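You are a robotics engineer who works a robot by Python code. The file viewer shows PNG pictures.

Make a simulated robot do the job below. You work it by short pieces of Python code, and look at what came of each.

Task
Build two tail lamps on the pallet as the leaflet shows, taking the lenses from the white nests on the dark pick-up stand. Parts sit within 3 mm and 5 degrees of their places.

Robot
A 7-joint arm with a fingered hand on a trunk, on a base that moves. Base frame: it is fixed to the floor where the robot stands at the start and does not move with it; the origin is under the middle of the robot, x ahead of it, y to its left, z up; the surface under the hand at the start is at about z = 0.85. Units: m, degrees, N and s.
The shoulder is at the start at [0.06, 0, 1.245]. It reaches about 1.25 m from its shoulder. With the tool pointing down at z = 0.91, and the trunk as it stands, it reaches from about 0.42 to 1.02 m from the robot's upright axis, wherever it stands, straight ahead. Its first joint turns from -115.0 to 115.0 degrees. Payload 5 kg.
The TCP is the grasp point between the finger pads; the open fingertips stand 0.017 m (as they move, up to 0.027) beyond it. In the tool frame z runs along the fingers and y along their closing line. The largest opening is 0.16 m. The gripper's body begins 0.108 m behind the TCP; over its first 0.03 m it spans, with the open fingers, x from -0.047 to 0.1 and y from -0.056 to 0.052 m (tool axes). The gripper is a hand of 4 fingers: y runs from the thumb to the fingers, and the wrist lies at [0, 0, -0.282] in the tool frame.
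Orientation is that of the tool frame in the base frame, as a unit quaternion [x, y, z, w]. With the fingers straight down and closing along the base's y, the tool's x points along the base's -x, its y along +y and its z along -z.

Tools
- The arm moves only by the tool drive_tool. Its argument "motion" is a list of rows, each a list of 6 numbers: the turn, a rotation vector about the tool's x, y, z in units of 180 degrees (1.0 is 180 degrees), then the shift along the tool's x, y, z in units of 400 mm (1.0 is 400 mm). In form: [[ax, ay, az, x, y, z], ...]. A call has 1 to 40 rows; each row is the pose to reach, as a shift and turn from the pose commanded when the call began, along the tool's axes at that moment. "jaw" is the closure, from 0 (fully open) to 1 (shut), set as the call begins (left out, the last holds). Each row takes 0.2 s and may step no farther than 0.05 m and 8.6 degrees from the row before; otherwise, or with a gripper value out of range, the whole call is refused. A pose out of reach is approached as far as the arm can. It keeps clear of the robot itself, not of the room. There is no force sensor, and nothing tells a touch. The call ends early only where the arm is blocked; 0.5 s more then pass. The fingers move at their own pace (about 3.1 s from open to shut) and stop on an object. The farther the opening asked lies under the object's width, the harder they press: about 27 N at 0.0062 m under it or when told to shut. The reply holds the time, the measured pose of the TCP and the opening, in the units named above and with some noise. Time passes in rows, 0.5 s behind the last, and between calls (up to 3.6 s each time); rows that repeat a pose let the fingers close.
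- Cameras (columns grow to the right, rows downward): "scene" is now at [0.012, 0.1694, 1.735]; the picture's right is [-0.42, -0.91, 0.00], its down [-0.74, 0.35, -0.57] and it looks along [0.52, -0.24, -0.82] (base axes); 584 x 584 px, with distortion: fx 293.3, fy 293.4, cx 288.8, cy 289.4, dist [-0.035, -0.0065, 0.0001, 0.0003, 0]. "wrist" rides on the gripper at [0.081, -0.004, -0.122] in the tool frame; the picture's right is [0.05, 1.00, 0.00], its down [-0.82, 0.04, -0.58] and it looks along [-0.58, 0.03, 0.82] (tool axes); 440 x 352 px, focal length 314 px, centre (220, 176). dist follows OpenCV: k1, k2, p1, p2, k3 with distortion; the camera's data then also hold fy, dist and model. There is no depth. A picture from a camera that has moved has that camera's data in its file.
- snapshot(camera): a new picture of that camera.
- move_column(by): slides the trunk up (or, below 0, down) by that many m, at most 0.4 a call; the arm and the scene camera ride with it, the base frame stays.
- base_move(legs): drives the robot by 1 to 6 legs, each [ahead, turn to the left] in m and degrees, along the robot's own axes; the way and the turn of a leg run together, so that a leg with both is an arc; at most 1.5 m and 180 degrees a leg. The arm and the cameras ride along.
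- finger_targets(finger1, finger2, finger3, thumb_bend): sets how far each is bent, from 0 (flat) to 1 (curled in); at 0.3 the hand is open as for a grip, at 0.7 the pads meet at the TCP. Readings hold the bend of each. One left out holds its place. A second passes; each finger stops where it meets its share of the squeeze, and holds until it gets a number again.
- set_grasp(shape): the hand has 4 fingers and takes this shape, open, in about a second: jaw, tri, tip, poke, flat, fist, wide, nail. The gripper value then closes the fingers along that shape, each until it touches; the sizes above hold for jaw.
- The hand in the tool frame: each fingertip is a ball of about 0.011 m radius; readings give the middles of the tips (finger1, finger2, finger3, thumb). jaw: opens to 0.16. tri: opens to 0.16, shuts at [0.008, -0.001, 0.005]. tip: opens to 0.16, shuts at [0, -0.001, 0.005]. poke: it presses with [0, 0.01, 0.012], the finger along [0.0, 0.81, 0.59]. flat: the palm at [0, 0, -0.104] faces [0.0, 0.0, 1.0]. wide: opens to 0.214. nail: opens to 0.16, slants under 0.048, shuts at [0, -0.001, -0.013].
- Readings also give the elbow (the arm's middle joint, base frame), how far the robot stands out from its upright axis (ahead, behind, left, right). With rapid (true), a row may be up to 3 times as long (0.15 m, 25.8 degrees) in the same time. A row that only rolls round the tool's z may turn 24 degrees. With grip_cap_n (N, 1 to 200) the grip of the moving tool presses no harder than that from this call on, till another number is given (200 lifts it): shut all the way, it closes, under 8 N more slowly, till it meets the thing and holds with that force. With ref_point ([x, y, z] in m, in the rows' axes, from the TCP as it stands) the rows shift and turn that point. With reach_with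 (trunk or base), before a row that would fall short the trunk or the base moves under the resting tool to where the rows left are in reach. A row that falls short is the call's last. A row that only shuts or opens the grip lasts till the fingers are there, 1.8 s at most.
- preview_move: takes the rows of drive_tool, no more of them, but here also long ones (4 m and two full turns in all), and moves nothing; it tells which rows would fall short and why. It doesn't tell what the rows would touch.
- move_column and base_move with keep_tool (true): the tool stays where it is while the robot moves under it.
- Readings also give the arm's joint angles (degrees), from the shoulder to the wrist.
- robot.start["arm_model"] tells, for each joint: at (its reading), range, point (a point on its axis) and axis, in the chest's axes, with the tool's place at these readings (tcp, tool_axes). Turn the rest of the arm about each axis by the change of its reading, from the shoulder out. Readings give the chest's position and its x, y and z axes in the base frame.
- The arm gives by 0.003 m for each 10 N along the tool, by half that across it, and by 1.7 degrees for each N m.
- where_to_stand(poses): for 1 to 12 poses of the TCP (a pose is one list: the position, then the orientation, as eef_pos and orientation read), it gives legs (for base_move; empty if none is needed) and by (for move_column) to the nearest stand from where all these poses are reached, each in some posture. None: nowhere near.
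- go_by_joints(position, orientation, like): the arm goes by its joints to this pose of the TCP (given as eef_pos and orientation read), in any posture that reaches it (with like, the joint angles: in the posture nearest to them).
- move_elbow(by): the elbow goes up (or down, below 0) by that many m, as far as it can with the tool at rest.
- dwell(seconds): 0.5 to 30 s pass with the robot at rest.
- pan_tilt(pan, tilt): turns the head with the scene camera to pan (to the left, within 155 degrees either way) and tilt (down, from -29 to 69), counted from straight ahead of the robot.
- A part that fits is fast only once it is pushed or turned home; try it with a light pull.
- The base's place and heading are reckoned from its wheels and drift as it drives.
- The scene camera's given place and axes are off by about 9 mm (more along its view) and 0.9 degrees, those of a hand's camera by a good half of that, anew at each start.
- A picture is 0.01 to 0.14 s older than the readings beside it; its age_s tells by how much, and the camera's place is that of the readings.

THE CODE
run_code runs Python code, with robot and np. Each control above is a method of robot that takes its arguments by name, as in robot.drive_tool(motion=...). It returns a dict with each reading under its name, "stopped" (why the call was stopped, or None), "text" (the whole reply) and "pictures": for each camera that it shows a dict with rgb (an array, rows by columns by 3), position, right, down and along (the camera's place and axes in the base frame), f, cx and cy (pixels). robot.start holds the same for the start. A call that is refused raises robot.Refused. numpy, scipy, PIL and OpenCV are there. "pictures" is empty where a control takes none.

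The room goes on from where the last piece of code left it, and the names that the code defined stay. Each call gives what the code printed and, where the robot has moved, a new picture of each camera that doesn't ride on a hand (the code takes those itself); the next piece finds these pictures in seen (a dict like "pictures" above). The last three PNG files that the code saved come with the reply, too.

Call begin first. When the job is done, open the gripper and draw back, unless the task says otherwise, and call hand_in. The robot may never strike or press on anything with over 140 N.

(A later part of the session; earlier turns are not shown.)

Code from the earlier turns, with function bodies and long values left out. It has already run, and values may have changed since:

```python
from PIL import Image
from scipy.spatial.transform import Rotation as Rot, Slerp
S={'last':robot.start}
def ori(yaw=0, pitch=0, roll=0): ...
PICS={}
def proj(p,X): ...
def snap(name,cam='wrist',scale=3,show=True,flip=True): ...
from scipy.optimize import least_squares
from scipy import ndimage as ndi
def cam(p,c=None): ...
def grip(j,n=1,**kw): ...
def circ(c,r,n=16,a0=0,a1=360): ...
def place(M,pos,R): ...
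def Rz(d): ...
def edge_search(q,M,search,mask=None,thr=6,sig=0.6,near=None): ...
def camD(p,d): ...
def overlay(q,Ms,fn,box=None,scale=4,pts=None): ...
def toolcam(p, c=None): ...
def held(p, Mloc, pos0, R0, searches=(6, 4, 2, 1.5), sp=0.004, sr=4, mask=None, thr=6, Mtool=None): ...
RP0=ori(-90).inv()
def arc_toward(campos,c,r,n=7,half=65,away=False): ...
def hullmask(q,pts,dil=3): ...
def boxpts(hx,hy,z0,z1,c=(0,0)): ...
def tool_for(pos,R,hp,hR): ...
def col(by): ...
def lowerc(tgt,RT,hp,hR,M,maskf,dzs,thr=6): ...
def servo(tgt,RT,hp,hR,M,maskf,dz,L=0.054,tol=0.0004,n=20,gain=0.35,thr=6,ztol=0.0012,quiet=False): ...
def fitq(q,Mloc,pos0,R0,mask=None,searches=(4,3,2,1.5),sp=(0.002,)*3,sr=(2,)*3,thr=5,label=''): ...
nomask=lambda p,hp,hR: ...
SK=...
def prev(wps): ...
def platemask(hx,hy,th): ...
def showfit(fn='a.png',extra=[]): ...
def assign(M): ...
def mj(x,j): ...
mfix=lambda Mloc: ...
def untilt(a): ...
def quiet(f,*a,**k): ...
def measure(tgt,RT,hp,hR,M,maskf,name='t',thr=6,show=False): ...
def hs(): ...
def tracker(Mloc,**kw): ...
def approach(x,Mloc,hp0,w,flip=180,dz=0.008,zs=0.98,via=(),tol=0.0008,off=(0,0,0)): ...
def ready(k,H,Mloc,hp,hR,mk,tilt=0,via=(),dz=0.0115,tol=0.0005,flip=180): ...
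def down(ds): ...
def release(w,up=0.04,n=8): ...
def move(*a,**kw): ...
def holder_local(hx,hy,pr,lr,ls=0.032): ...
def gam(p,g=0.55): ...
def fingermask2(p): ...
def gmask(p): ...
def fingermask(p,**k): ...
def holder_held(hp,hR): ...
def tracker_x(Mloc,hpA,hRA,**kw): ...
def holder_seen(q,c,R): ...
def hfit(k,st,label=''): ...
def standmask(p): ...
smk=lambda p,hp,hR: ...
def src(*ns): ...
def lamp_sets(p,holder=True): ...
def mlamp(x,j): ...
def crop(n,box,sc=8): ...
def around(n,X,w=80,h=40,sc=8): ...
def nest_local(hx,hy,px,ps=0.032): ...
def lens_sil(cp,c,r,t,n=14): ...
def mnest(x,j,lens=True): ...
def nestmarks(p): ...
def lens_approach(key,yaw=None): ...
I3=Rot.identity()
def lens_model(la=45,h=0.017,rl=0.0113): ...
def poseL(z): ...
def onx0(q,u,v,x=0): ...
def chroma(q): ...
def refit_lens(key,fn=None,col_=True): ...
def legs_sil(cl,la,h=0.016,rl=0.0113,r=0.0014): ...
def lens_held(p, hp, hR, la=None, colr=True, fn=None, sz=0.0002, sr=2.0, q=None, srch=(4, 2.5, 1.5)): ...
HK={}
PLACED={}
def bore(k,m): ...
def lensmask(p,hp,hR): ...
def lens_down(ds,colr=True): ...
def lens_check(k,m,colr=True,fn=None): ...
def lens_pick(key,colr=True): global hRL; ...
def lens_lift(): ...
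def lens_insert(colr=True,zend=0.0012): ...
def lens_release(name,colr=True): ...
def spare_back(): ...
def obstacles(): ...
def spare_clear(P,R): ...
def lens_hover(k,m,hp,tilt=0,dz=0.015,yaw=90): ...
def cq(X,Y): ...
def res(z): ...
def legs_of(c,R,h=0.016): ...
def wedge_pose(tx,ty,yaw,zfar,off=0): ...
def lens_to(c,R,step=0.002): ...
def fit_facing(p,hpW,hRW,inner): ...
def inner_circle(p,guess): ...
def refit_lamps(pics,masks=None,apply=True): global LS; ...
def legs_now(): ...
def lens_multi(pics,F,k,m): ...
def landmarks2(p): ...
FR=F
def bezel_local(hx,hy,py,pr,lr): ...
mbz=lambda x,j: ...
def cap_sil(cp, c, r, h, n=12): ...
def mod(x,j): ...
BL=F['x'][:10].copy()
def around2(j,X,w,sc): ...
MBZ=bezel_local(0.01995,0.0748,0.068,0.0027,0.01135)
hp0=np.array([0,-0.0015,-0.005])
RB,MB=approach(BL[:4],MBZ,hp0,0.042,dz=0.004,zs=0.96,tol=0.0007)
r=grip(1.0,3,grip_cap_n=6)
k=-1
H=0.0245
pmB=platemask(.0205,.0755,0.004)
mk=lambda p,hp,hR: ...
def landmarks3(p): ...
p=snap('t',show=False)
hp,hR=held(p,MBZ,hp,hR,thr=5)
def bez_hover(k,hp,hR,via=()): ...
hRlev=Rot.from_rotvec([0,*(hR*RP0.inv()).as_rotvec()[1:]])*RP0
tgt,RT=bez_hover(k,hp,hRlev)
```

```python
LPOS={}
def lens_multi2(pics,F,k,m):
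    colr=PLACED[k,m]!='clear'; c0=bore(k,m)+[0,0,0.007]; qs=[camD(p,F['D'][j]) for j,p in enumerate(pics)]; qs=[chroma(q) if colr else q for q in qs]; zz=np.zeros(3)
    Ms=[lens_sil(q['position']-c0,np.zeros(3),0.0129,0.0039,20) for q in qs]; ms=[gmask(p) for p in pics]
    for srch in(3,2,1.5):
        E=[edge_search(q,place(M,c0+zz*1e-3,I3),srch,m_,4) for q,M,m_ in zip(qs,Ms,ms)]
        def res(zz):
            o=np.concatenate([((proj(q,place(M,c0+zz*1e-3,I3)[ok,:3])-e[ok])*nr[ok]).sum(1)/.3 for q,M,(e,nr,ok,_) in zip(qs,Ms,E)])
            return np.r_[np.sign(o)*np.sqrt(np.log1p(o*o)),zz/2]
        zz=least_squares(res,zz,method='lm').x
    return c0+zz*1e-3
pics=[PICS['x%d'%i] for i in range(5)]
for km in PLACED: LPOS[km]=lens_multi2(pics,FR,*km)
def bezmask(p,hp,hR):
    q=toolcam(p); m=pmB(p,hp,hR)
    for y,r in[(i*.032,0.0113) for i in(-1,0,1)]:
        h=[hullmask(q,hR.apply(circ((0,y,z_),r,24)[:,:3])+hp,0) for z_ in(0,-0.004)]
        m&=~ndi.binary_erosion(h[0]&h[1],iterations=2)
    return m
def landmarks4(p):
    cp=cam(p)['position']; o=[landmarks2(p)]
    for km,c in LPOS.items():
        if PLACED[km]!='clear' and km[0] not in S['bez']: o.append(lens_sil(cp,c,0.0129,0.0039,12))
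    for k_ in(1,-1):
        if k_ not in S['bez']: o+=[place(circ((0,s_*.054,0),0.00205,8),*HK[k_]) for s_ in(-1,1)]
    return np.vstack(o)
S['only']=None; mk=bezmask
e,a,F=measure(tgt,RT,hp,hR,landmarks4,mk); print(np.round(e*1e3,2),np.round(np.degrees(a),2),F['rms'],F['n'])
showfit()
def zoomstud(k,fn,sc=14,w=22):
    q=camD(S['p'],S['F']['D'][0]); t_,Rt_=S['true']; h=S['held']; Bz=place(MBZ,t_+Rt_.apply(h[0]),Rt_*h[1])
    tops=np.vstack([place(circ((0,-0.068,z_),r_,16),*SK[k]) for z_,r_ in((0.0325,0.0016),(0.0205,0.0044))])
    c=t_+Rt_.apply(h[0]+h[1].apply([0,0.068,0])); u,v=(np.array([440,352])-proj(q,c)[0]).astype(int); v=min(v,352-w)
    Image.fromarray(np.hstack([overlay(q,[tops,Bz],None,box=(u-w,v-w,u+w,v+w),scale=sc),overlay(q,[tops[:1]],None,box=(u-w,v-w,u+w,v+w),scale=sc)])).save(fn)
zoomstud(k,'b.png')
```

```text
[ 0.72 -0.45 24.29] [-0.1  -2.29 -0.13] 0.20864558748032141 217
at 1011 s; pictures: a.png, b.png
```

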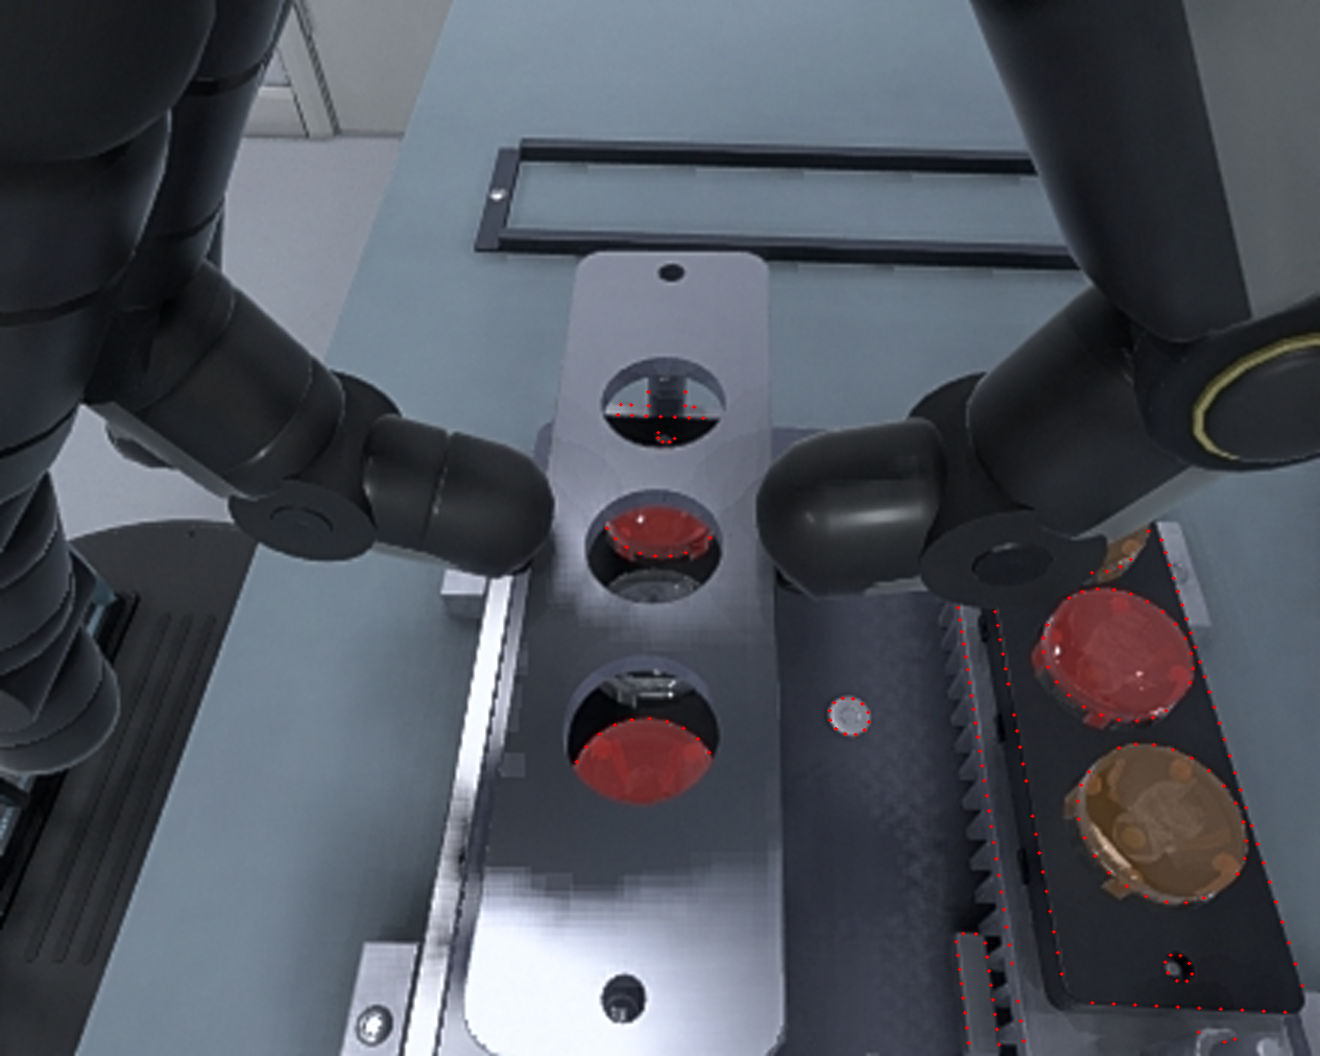

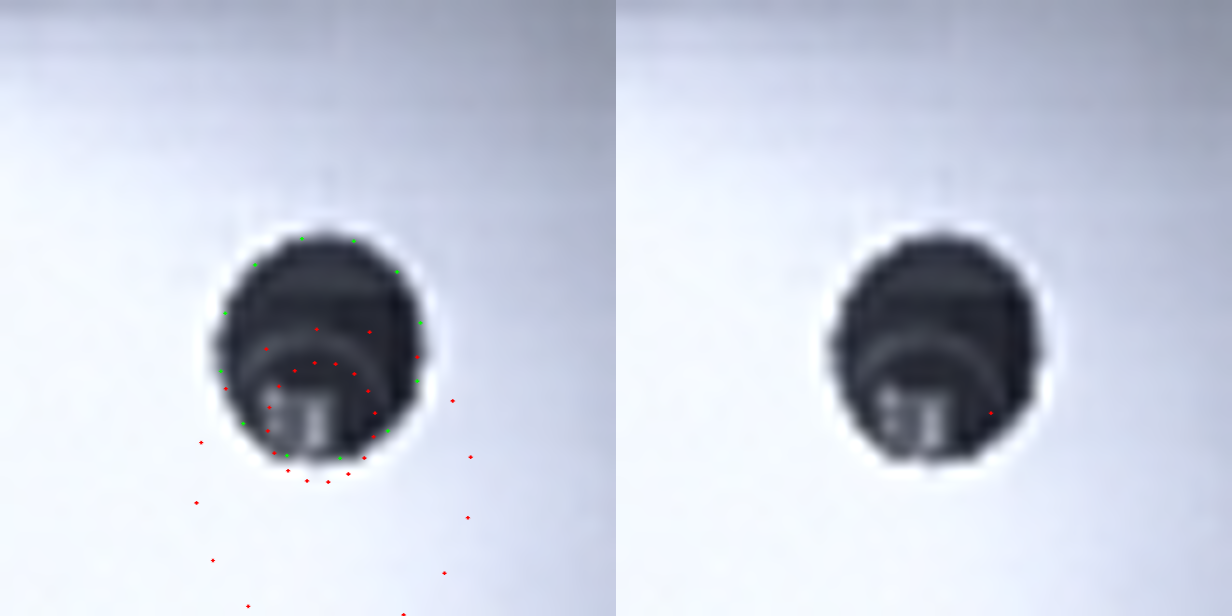

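```python
ok,e,a=servo(tgt,RT,hp,hR,landmarks4,mk,0.0145,L=0.068,tol=0.0004,n=30,gain=0.3,ztol=0.0008); print(ok,hs())
showfit(); zoomstud(k,'b.png')
```

```text
servo 0 [ 0.69 -0.43 24.26] [-0.09 -2.28 -0.13] end 0.95 0.21 218
 servo 1 [-0.56 -1.18 16.42] [-0.14 -2.4  -0.12] end 1.38 0.19 205
 servo 2 [-0.43 -1.29 15.37] [-0.13 -2.32 -0.08] end 1.39 0.2 206
 servo 3 [ 1.00e-02 -2.60e-01  1.51e+01] [-0.13 -2.54  0.4 ] end 0.55 0.19 200
 servo 4 [ 0.09 -0.27 15.15] [-0.13 -2.43  0.4 ] end 0.63 0.19 202
 servo 5 [-0.56  0.3  14.79] [-0.18 -2.31 -0.12] end 0.77 0.19 203
 servo 6 [-0.48  0.26 14.52] [-0.12 -2.34 -0.09] end 0.65 0.2 201
 servo 7 [ 0.6  -0.1  14.26] [-0.08 -2.37 -0.07] end 0.7 0.18 196
 servo 8 [ 0.6  -0.13 14.25] [-0.09 -2.4  -0.06] end 0.69 0.18 198
 servo 9 [ 0.61 -0.1  14.18] [-0.1  -2.41 -0.09] end 0.73 0.2 197
 servo 10 [ 0.64 -0.06 14.24] [-0.14 -2.36 -0.1 ] end 0.76 0.18 195
 servo 11 [-0.2   0.42 13.93] [-0.12 -2.35 -0.08] end 0.51 0.19 196
 servo 12 [-0.28  0.29 14.15] [-0.11 -2.42 -0.07] end 0.47 0.18 199
 servo 13 [-0.27  0.29 14.13] [-0.1  -2.32 -0.06] end 0.45 0.17 199
 servo 14 [-0.15  0.45 14.59] [-0.02 -2.48  0.44] end 0.81 0.19 197
 servo 15 [-0.03  0.45 14.7 ] [-0.03 -2.36  0.42] end 0.7 0.19 199
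 servo 16 [-0.08  0.46 14.69] [-0.06 -2.44  0.25] end 0.6 0.19 203
 servo 17 [-0.44 -0.33 14.42] [-0.13 -2.39 -0.09] end 0.64 0.2 201
 servo 18 [ 1.01  0.14 14.39] [-0.17 -2.47 -0.03] end 1.06 0.22 198
 servo 19 [-0.32 -0.29 13.95] [-0.12 -2.46 -0.07] end 0.5 0.2 195
 servo 20 [-0.24 -0.46 14.83] [-0.12 -2.4  -0.08] end 0.57 0.2 197
 servo 21 [-0.2  -0.43 14.87] [-0.13 -2.4  -0.07] end 0.52 0.2 198
 servo 22 [-0.23 -0.47 14.89] [-0.13 -2.35 -0.08] end 0.57 0.19 201
 servo 23 [ 1.11  0.19 14.71] [-0.14 -2.57 -0.09] end 1.23 0.22 203
 servo 24 [ 1.000e-02 -1.900e-01  1.542e+01] [-0.13 -2.35 -0.09] end 0.22 0.2 199
 servo 25 [-0.76  0.04 14.13] [-0.16 -2.34 -0.11] end 0.89 0.2 198
 servo 26 [-0.79  0.14 14.27] [-0.17 -2.27 -0.1 ] end 0.92 0.2 201
 servo 27 [ 0.23 -0.11 13.91] [-0.13 -2.5  -0.12] end 0.39 0.19 198
True held [ 0.34 -0.58 -3.63] [ 2.46  0.09 -0.01]
at 1022 s; pictures: scene, a.png, b.png
```

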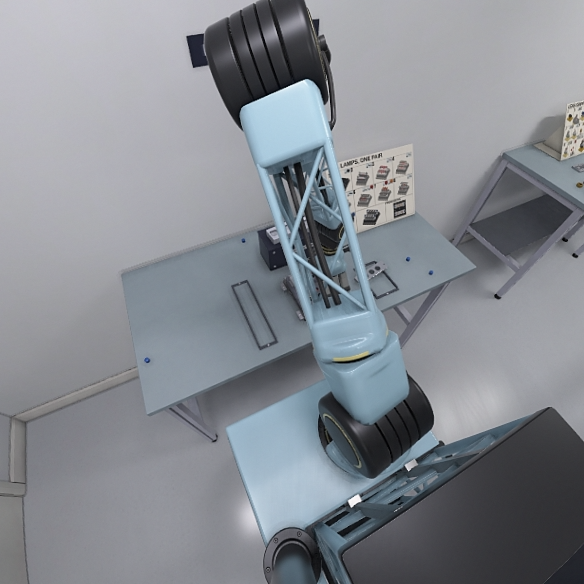

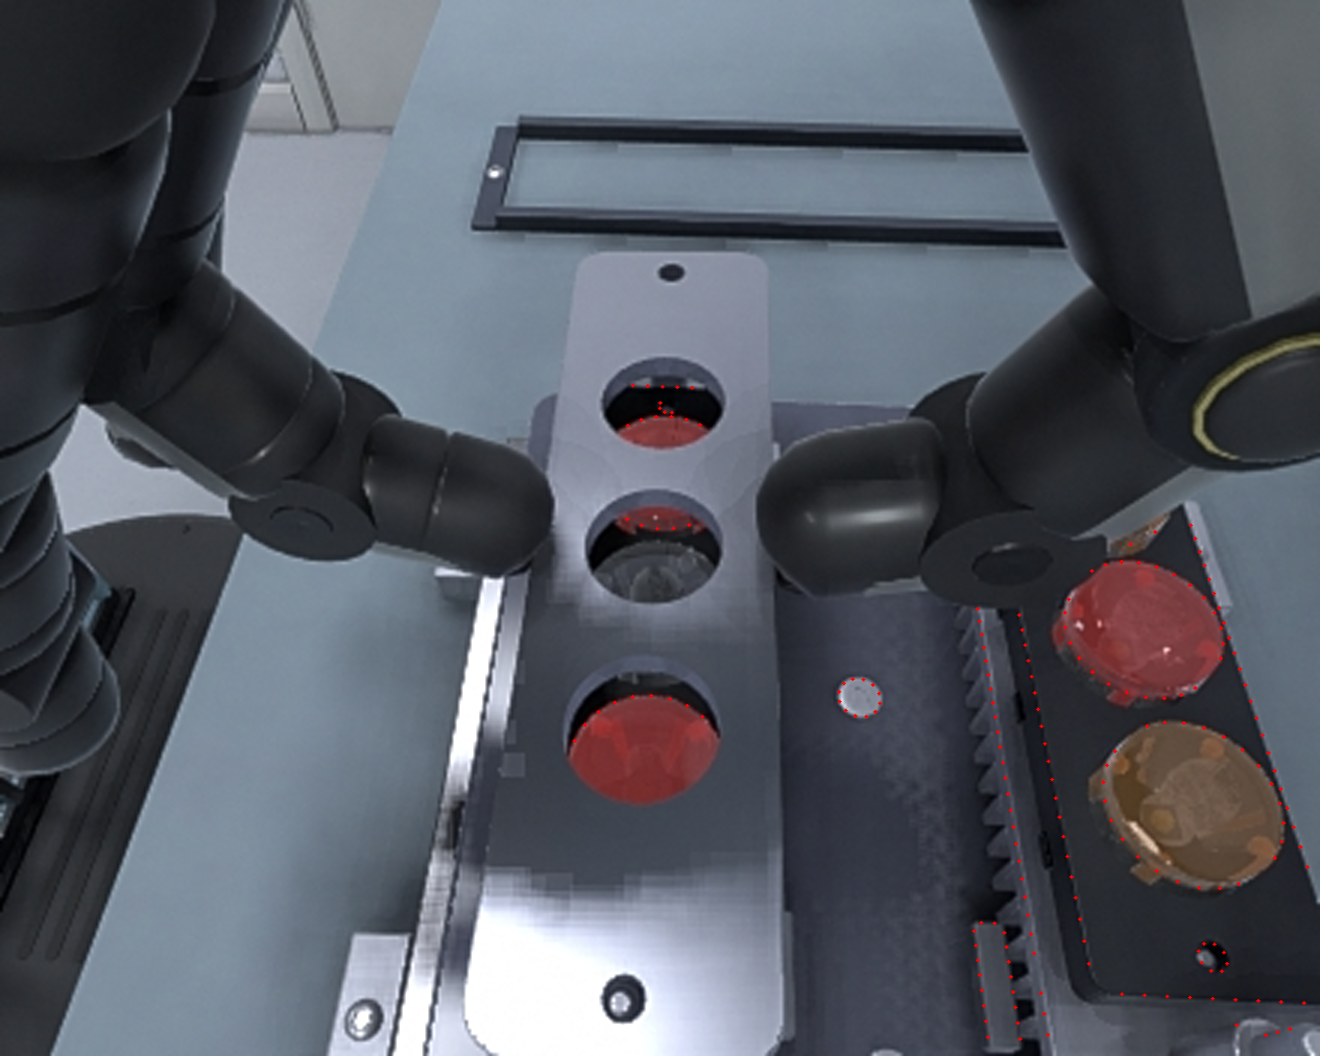

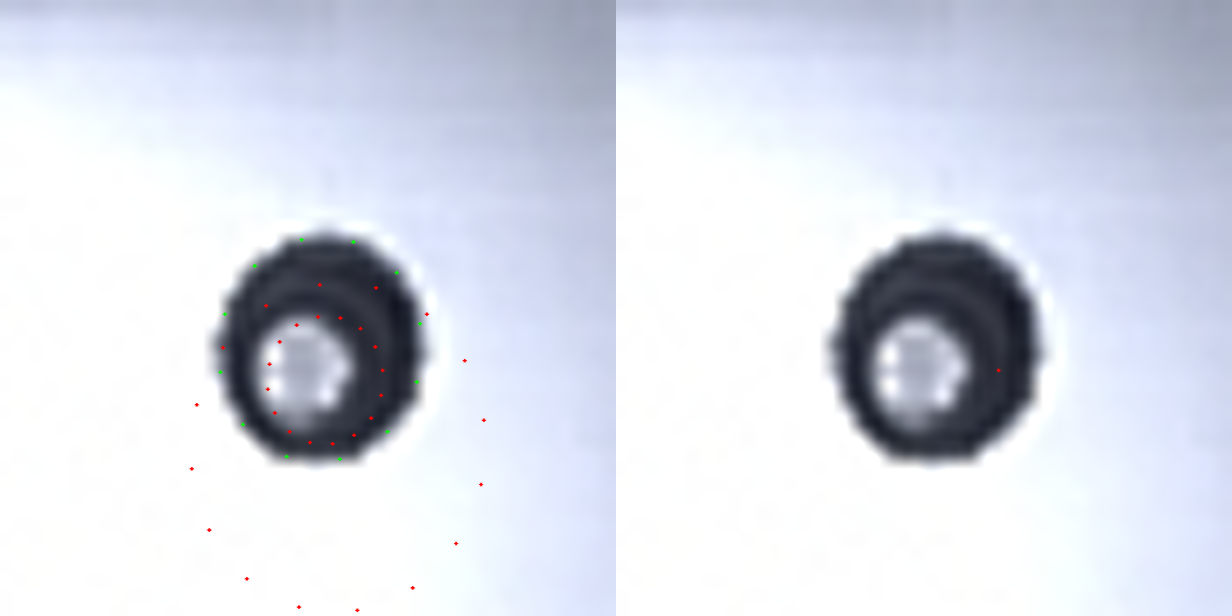

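```python
q=camD(S['p'],S['F']['D'][0]); M=S['M']; e_,nr,ok,b_=S['F']['E'][0]
near=(M[:,0]<0.53)&ok
overlay(q,[M[near],place(circ((0,0.054,0),0.00205,12),*HK[-1])],'a.png',box=(190,112,252,275),scale=10)
p=S['p']; m_=gmask(p)|mk(p,*S['held'])
for km in((-1,1),(-1,-1)):
    fitq(chroma(q),lens_sil(q['position']-LPOS[km],np.zeros(3),0.0129,0.0039,30),LPOS[km],I3,mask=m_,searches=(3,1.5),sp=(.002,.002,1e-6),sr=(1e-3,)*3,thr=4,label=str(km))
```

```text
(-1, 1) dpos [-0.03  0.07  0.  ] drot [ 0. -0. -0.] rms 0.158 28 / 60
(-1, -1) dpos [-0.18  0.09  0.  ] drot [-0. -0.  0.] rms 0.088 23 / 60
at 1022 s; pictures: a.png
```

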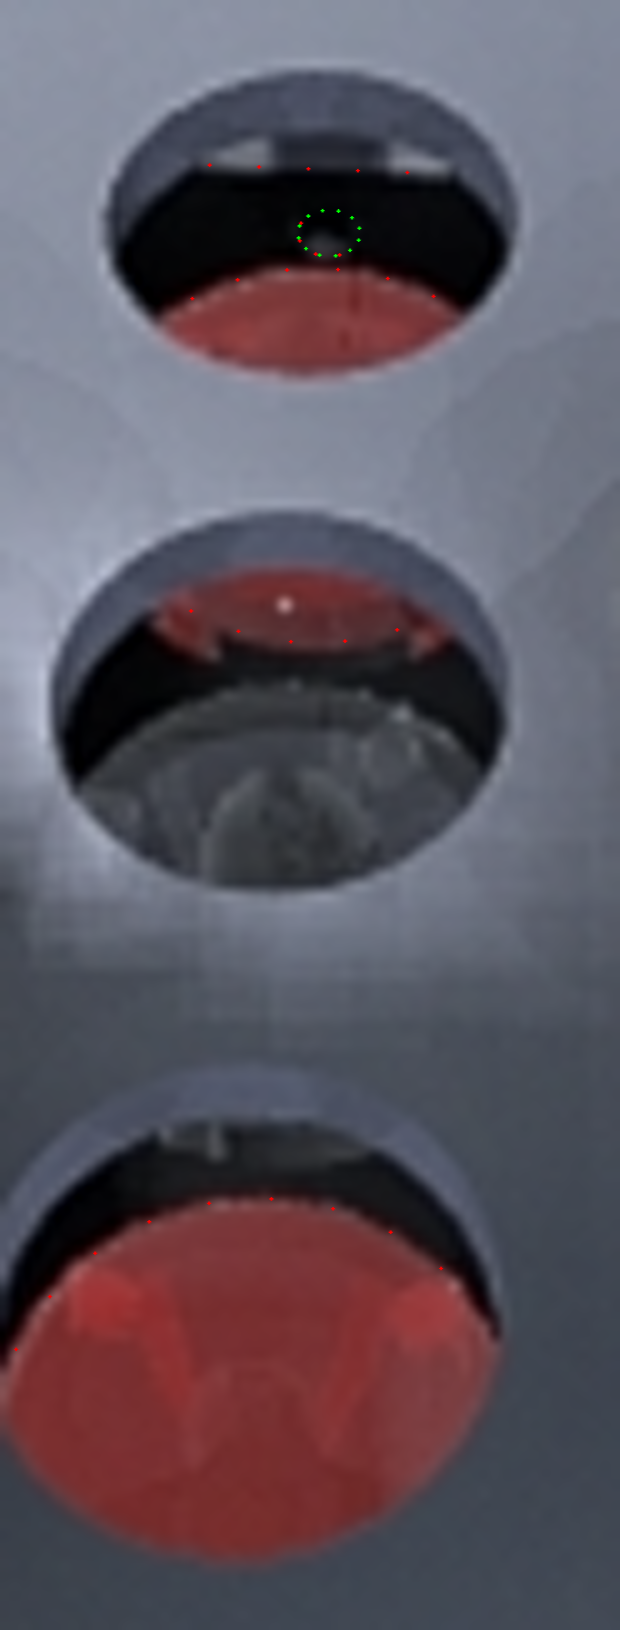

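```python
tgt=SK[k][0]+[-0.00035,0.0002,H]; RT=SK[k][1]*Rz(180-0.12)
ok,e,a=servo(tgt,RT,hp,hR,landmarks4,mk,0.014,L=0.068,tol=0.0003,n=40,gain=0.3,ztol=0.0008,quiet=True); print(ok,hs())
zoomstud(k,'b.png')
```

```text
servo 0 [ 0.58 -0.31 13.92] [-0.15 -2.48 -0.01] end 0.66 0.2 198
 servo 25 [-0.17  0.22 13.44] [-0.13 -2.4   0.01] end 0.29 0.19 195
True held [ 0.35 -0.58 -3.64] [ 2.38  0.09 -0.01]
at 1032 s; pictures: scene, b.png
```

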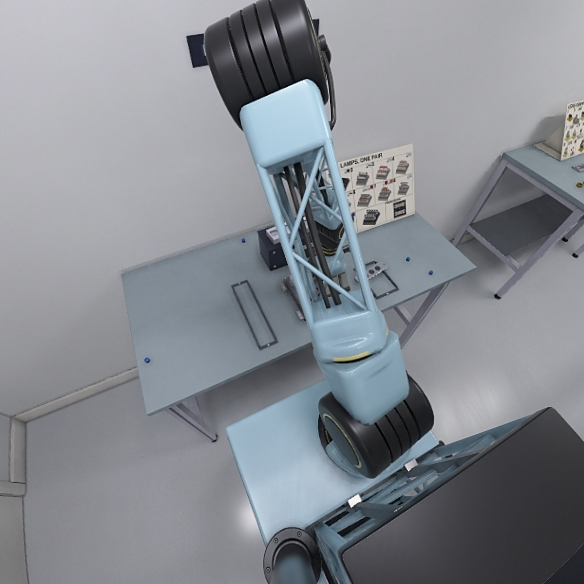

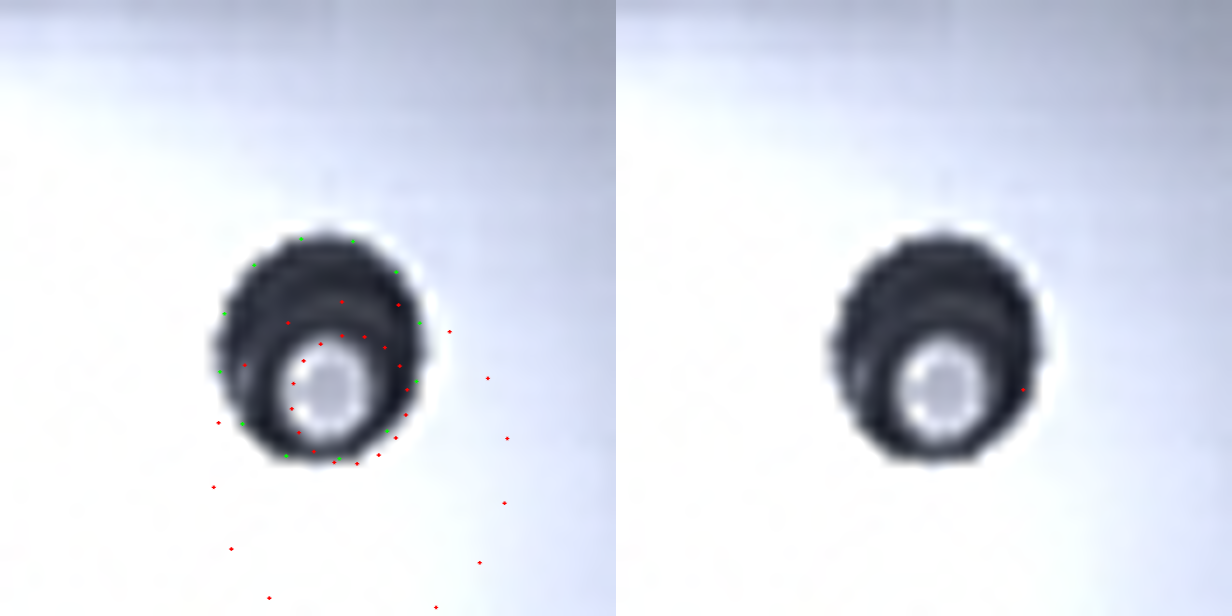

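```python
def bdown(ds,maxrot=1.2):
    r0=(S['held'][1]*RP0.inv()).as_rotvec()
    for d in ds:
        e,a=lowerc(tgt,RT,*S['held'],landmarks4,mk,[d]); S['col']+=d; print('   ',hs())
        if abs(np.degrees((S['held'][1]*RP0.inv()).as_rotvec()-r0)[1])>maxrot: print('halt'); break
    return e
e=bdown([-0.0015,-0.0015,-0.0015,-0.0015]); showfit(); zoomstud(k,'b.png')
```

```text
col -1.5 [ 0.04  0.13 12.09] [-0.16 -2.44  0.01] 0.2 188 0.0307 None
    held [ 0.33 -0.58 -3.62] [ 2.42  0.1  -0.01]
 col -1.5 [-0.09  0.33 11.09] [-0.08 -2.44  0.08] 0.18 193 0.0307 None
    held [ 0.35 -0.57 -3.63] [ 2.4   0.08 -0.02]
 col -1.5 [-0.09  0.1   9.74] [-0.23 -2.33  0.04] 0.2 188 0.0307 None
    held [ 0.35 -0.58 -3.65] [ 2.27  0.14 -0.02]
 col -1.5 [0.04 0.3  7.66] [-0.23 -2.55  0.04] 0.19 185 0.0307 None
    held [ 0.37 -0.56 -3.65] [ 2.45  0.11 -0.02]
at 1034 s; pictures: scene, a.png, b.png
```

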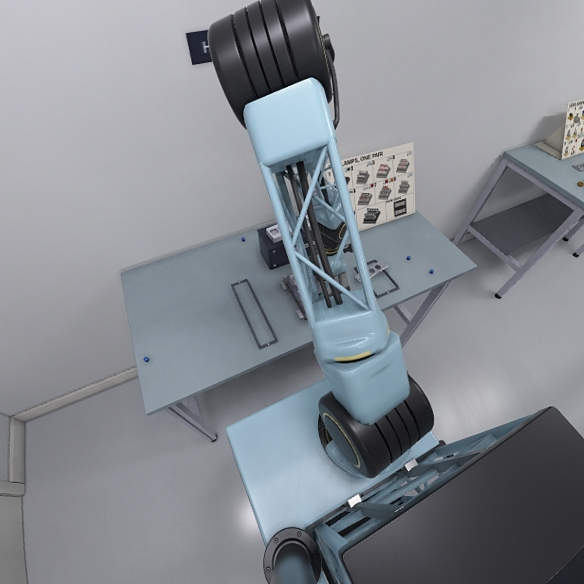

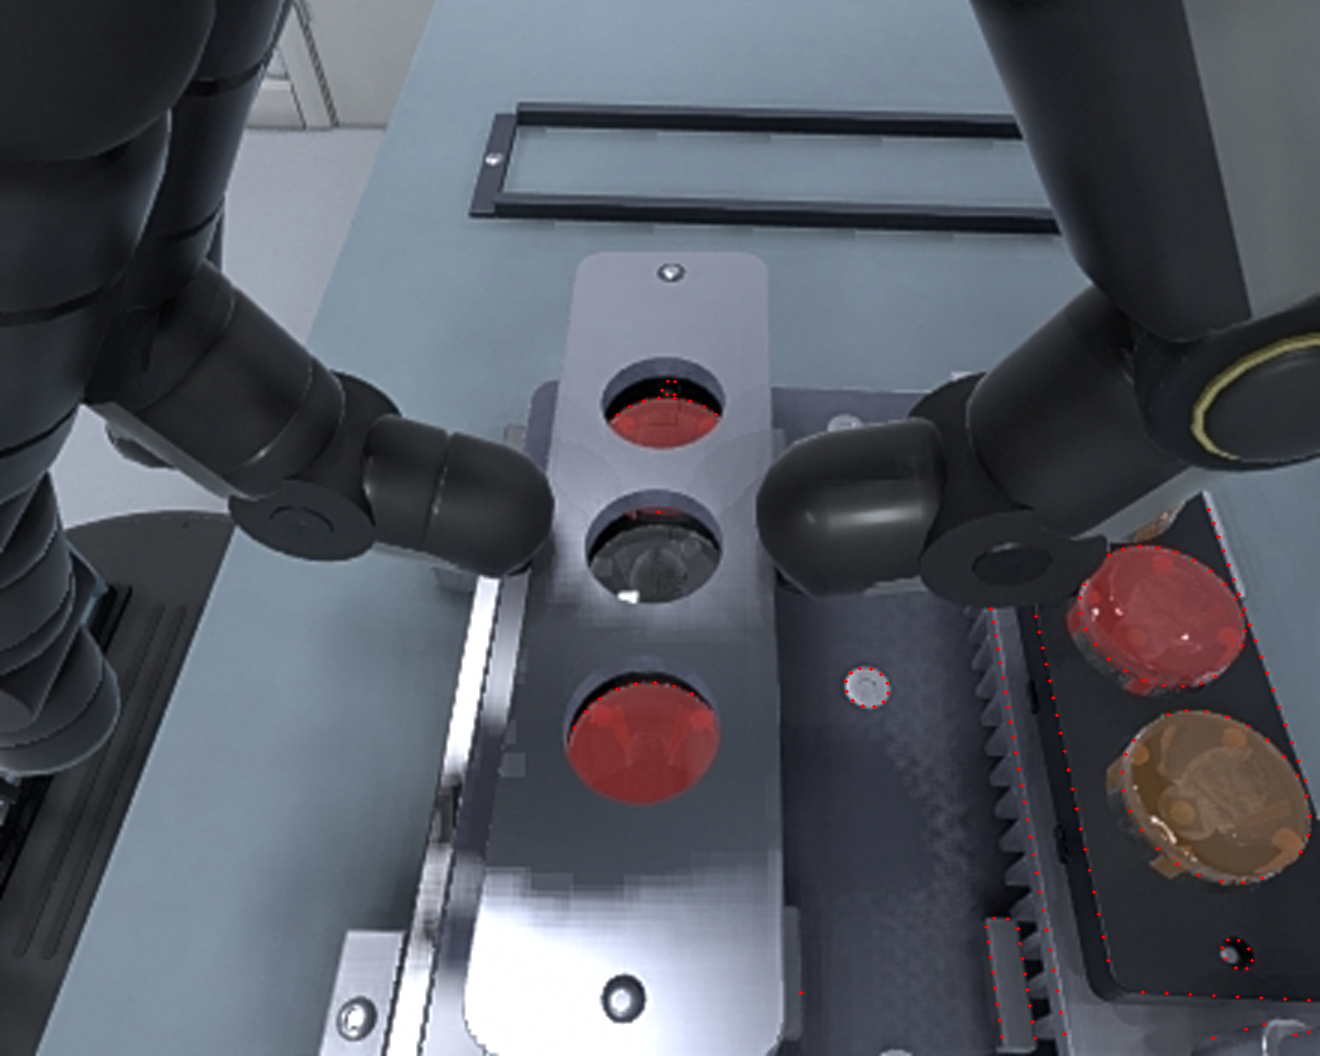

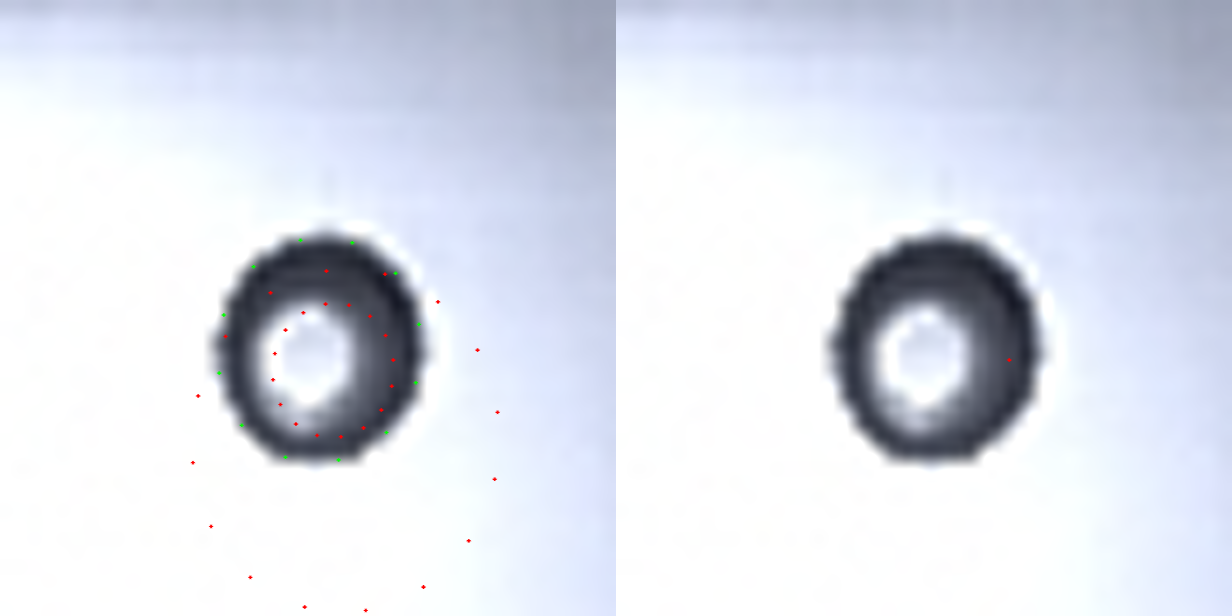

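```python
e=bdown([-0.002,-0.002,-0.002,-0.001,-0.001]); showfit()
```

```text
col -2.0 [-0.22 -0.29  5.6 ] [-0.24 -2.38 -0.04] 0.21 178 0.0307 None
    held [ 0.34 -0.55 -3.62] [ 2.32  0.13 -0.01]
 col -2.0 [ 0.16 -0.11  3.76] [-0.2  -2.4   0.04] 0.22 168 0.0307 None
    held [ 0.39 -0.53 -3.64] [ 2.4   0.1  -0.03]
 col -2.0 [ 0.08 -0.02  1.94] [-0.2  -2.82  0.03] 0.21 157 0.0307 None
    held [ 0.42 -0.5  -3.66] [ 2.8   0.   -0.04]
 col -1.0 [-0.29  0.03  1.84] [ 0.14 -2.18  0.07] 0.22 159 0.0314 None
    held [ 0.37 -0.61 -3.84] [ 2.16 -0.17 -0.02]
 col -1.0 [-0.28  0.05  1.82] [ 0.18 -2.11  0.05] 0.22 159 0.0314 None
    held [ 0.35 -0.61 -3.81] [ 2.12 -0.18 -0.  ]
at 1038 s; pictures: scene, a.png
```

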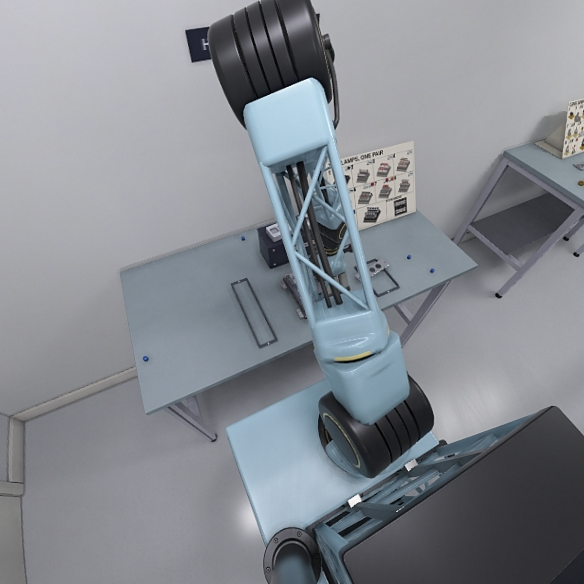

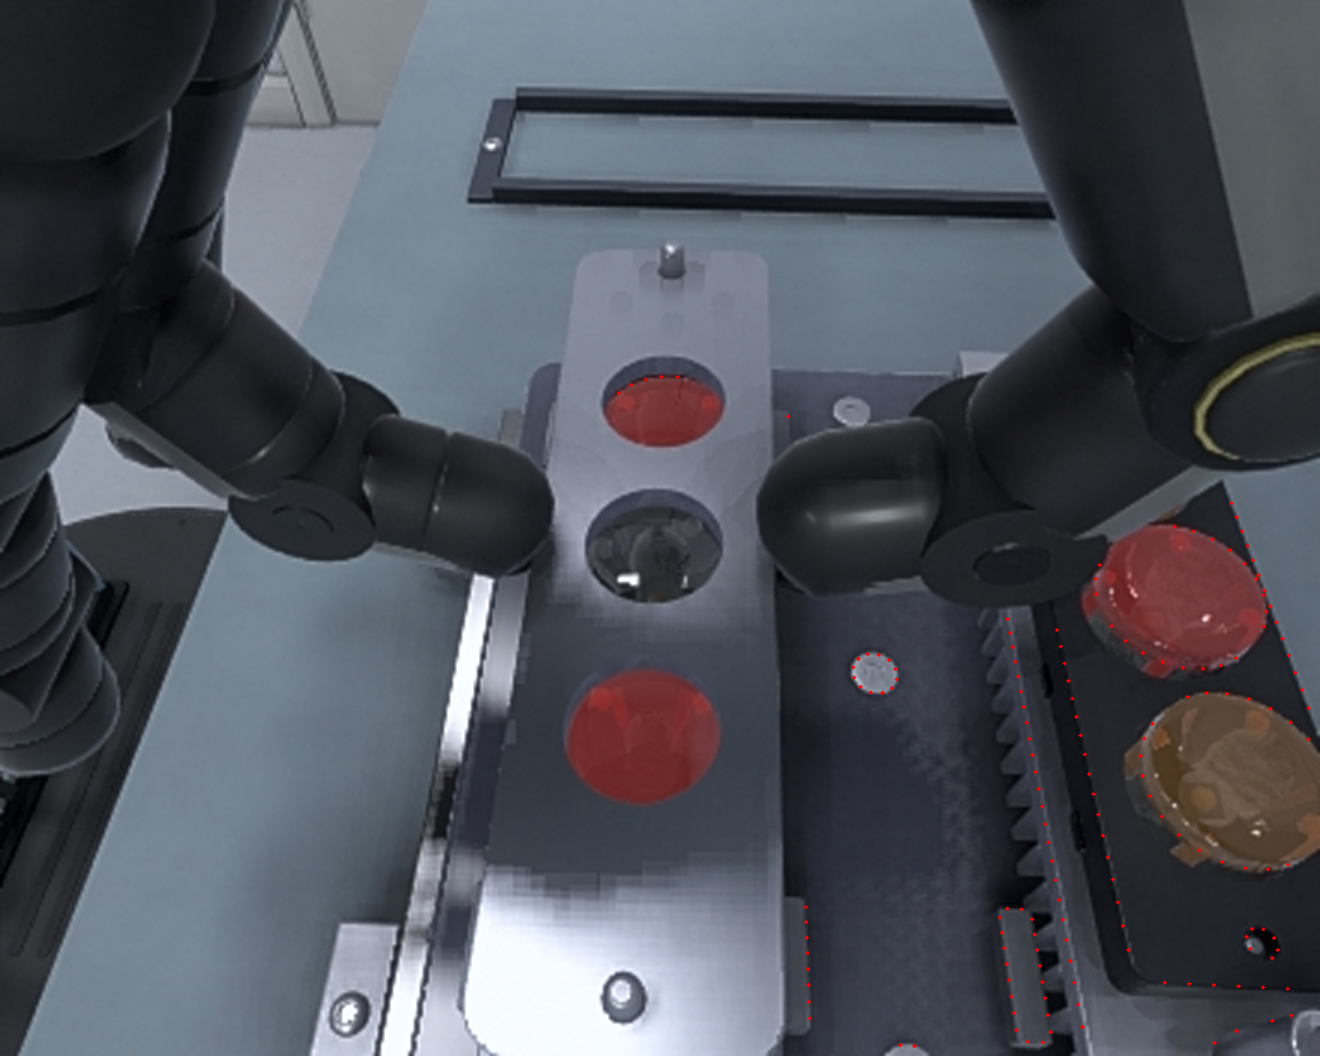

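```python
col(0.0015); S['col']+=0.0015
release(0.044,0.03,n=6)
S['bez']={-1:0.0255}
move(np.r_[S['cmd'][0][:2],0.99],step=0.02); r=grip(0,10,grip_cap_n=200)
V=[('y0',[0.53,-0.215,0.99],ori(90)),('y1',[0.52,-0.27,0.985],ori(90,25)),('y2',[0.52,-0.21,1.0],ori(45)),('y3',[0.49,-0.19,0.985],ori(0,18))]
t=prev([(P,R) for _,P,R in V]); print(t)
if 'every row' in t:
    for n,P,R in V:
        move(P,R,step=0.03,hold=2); snap(n,show=n in('y1','y3'))
```

```text
0.0416
t=1042.3 pos=[0.4993, -0.1898, 0.9752] yaw/pitch/roll=[89.7, -0.0, 0.2] w=0.0416 stopped=None j=[-10.0, 33.4, -38.7, 131.0, -135.6, -29.3, -64.0] err mm [ 0.9 -1.8 -0.1]
t=1042.9 pos=[0.4985, -0.1907, 0.9899] yaw/pitch/roll=[89.7, -0.0, 0.2] w=0.0416 stopped=None j=[-11.8, 31.9, -40.9, 131.0, -137.7, -30.8, -62.2] err mm [ 0.1 -2.7 -0.1]
every row is in reach
fingertips at the last pose, as now bent (base frame): [[0.456, -0.067, 0.99], [0.492, -0.101, 0.98], [0.514, -0.067, 1.009], [0.492, -0.284, 0.981]]
t=1047.7 pos=[0.5292, -0.2157, 0.9919] yaw/pitch/roll=[90.2, -0.1, 0.1] w=0.1599 stopped=None j=[-9.7, 34.8, -41.1, 125.5, -138.6, -34.2, -62.3] err mm [-0.8 -0.7  1.9]
t=1049.2 pos=[0.5188, -0.2691, 0.9852] yaw/pitch/roll=[90.3, 25.1, 0.0] w=0.1599 stopped=None j=[14.8, 41.6, -32.3, 113.1, -134.1, -60.2, -78.0] err mm [-1.2  0.9  0.2]
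t=1051.2 pos=[0.5219, -0.2126, 1.0004] yaw/pitch/roll=[44.8, 0.3, 0.0] w=0.1599 stopped=None j=[-17.1, 37.3, -50.5, 126.8, -130.8, -38.3, -24.0] err mm [ 1.9 -2.6  0.4]
t=1053.3 pos=[0.4909, -0.1901, 0.9848] yaw/pitch/roll=[-0.0, 17.8, 0.1] w=0.1599 stopped=None j=[-8.8, 29.6, -42.2, 142.4, -84.8, -27.4, -28.3] err mm [ 0.9 -0.1 -0.2]
at 1053 s; pictures: scene, y1.png, y3.png
```

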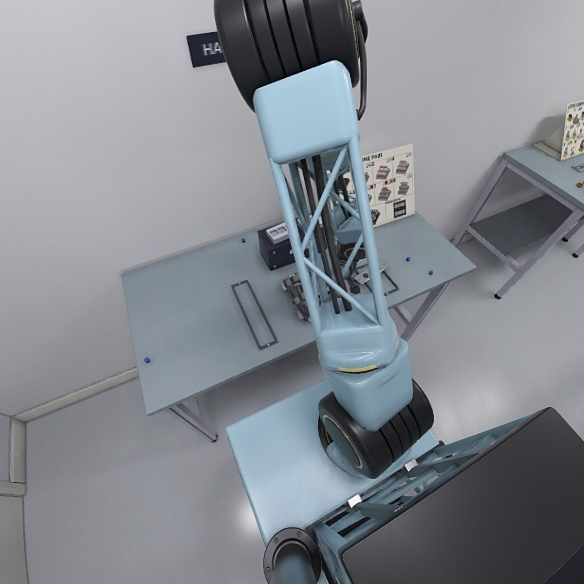

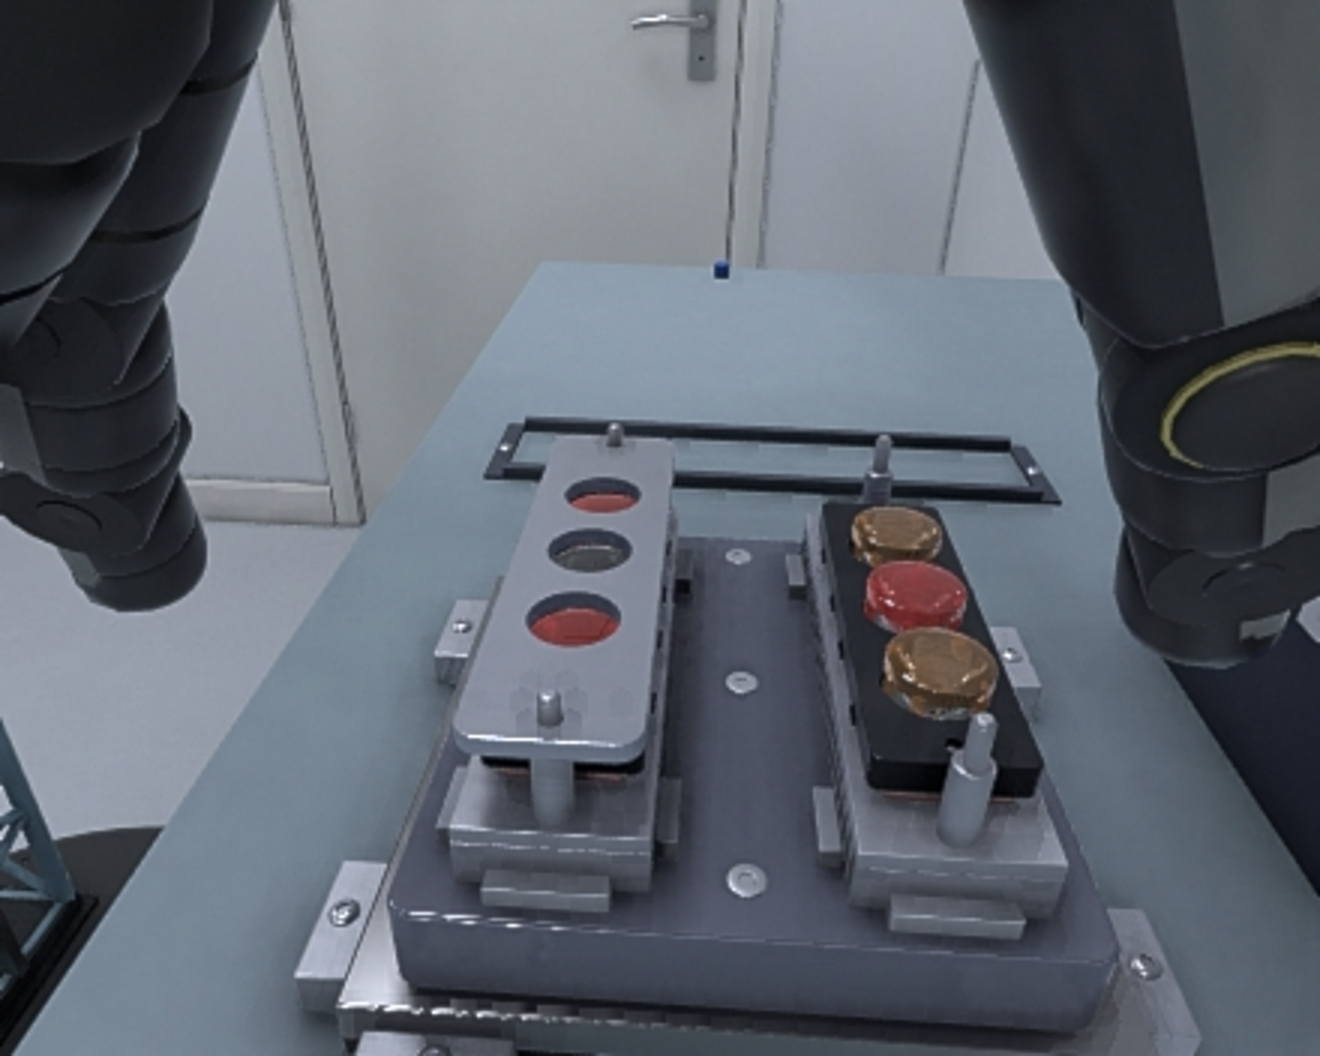

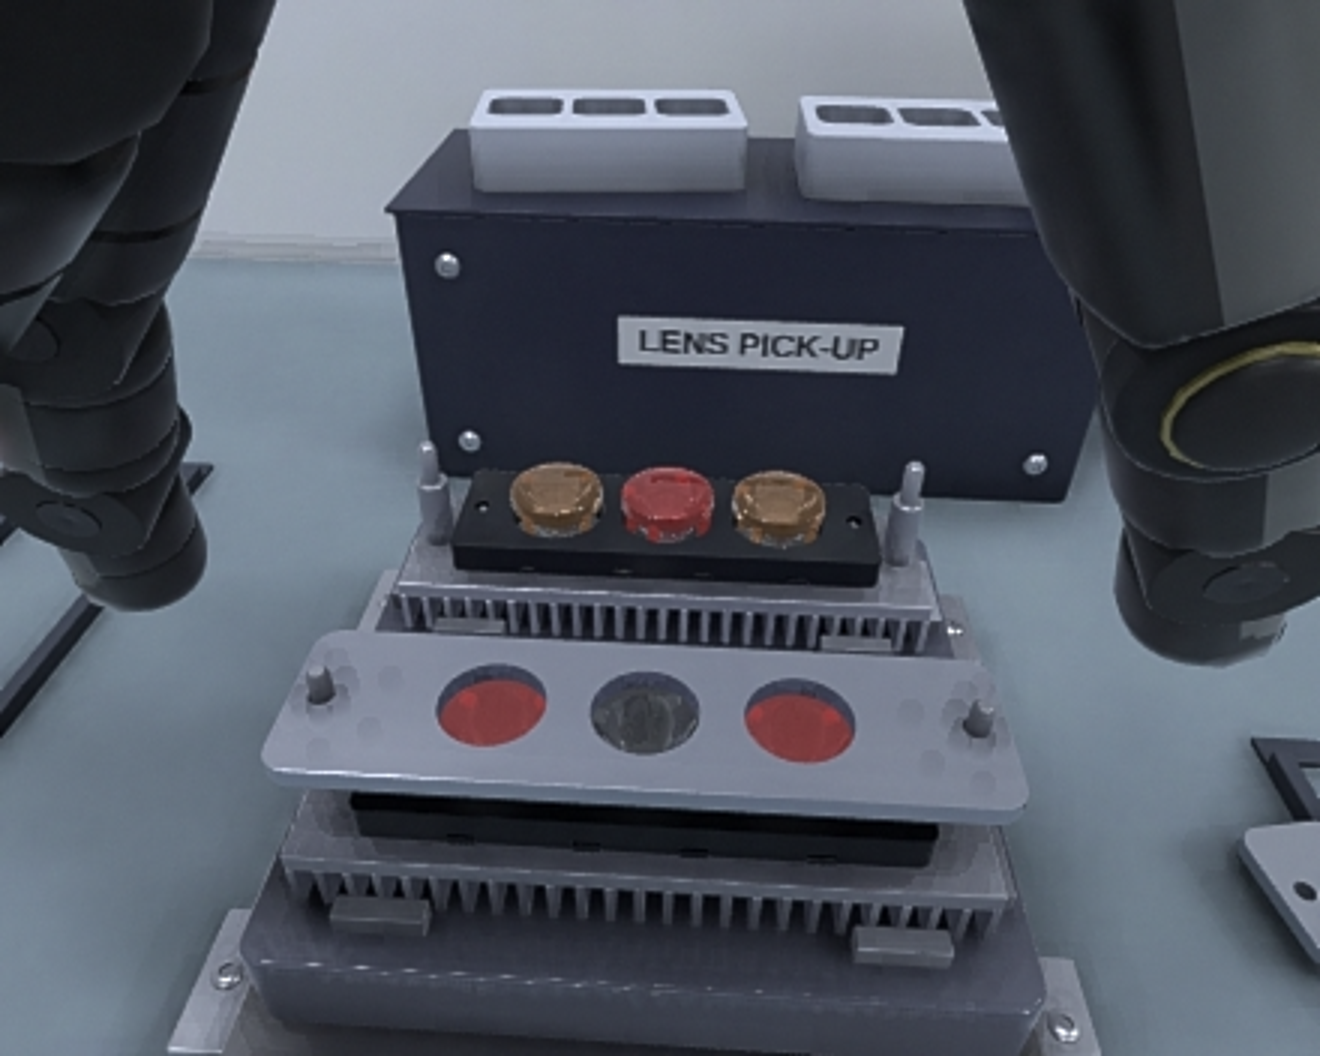

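```python
pics=[PICS['y%d'%i] for i in range(4)]
Ds=[]
def bezmaskW(p,k):
    return hullmask(cam(p),SK[k][1].apply(boxpts(.0205,.0755,0.020,0.027))+SK[k][0],3)
ms=[gmask(p)|bezmaskW(p,-1) for p in pics]
F=refit_lamps(pics,ms); FY=F
def bez_multi(pics,F,k,label=''):
    qs=[camD(p,F['D'][j]) for j,p in enumerate(pics)]; ms=[gmask(p) for p in pics]; zz=np.zeros(7); c0=SK[k][0]+[0,0,0.0255]
    def mod(zz,q):
        c=c0+zz[:3]*1e-3; R=Rot.from_rotvec(np.radians(zz[3:6]))*SK[k][1]; cl=R.inv().apply(q['position']-c0)
        o=[circ((0,i*.032,0),0.01135,24) for i in(-1,0,1)]+[arc_toward(cl,(0,i*.032,-0.0045-zz[6]*1e-3),0.01135,9,40,away=True) for i in(-1,0,1)]
        return place(np.vstack(o),c,R)
    for srch in(2.5,2,1.5):
        E=[edge_search(q,mod(zz,q),srch,m_,4) for q,m_ in zip(qs,ms)]
        def res(zz):
            o=np.concatenate([((proj(q,mod(zz,q)[ok,:3])-e[ok])*nr[ok]).sum(1)/.3 for q,(e,nr,ok,_) in zip(qs,E)])
            return np.r_[np.sign(o)*np.sqrt(np.log1p(o*o)),zz/[1,1,2,1,3,1,1]]
        o=least_squares(res,zz,method='lm'); zz=o.x
    print('bezel',k,'xy',np.round(zz[:2],2),'top',round(25.5+zz[2],2),'rot',np.round(zz[3:6],2),'thick',round(4.5+zz[6],2),len(o.fun)-7); return zz,[mod(zz,q) for q in qs],qs
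zz,Ms,qs=bez_multi(pics,F,-1)
def studlines(k,hs_): return np.vstack([place(circ((0,s_*.068,h_),r_,20),*SK[k]) for s_ in(-1,1) for h_,r_ in hs_])
Image.fromarray(np.hstack([overlay(qs[1],[studlines(1,[(0.0205,0.0044),(0.0325,0.0015)]),studlines(-1,[(0.0325,0.0015)]),Ms[1]],None,box=b,scale=11) for b in((145,215,225,290),(285,215,365,290))])).save('a.png')
```

```text
[[-0.15, -0.11, -0.02], [0.08, 0.4, -0.14]] [[0.03, 0.04, 0.03], [0.04, 0.07, 0.04]] 0.201 1453
bezel -1 xy [-0.38  0.11] top 25.94 rot [-0.08 -0.64 -0.02] thick 5.09 392
at 1053 s; pictures: a.png
```

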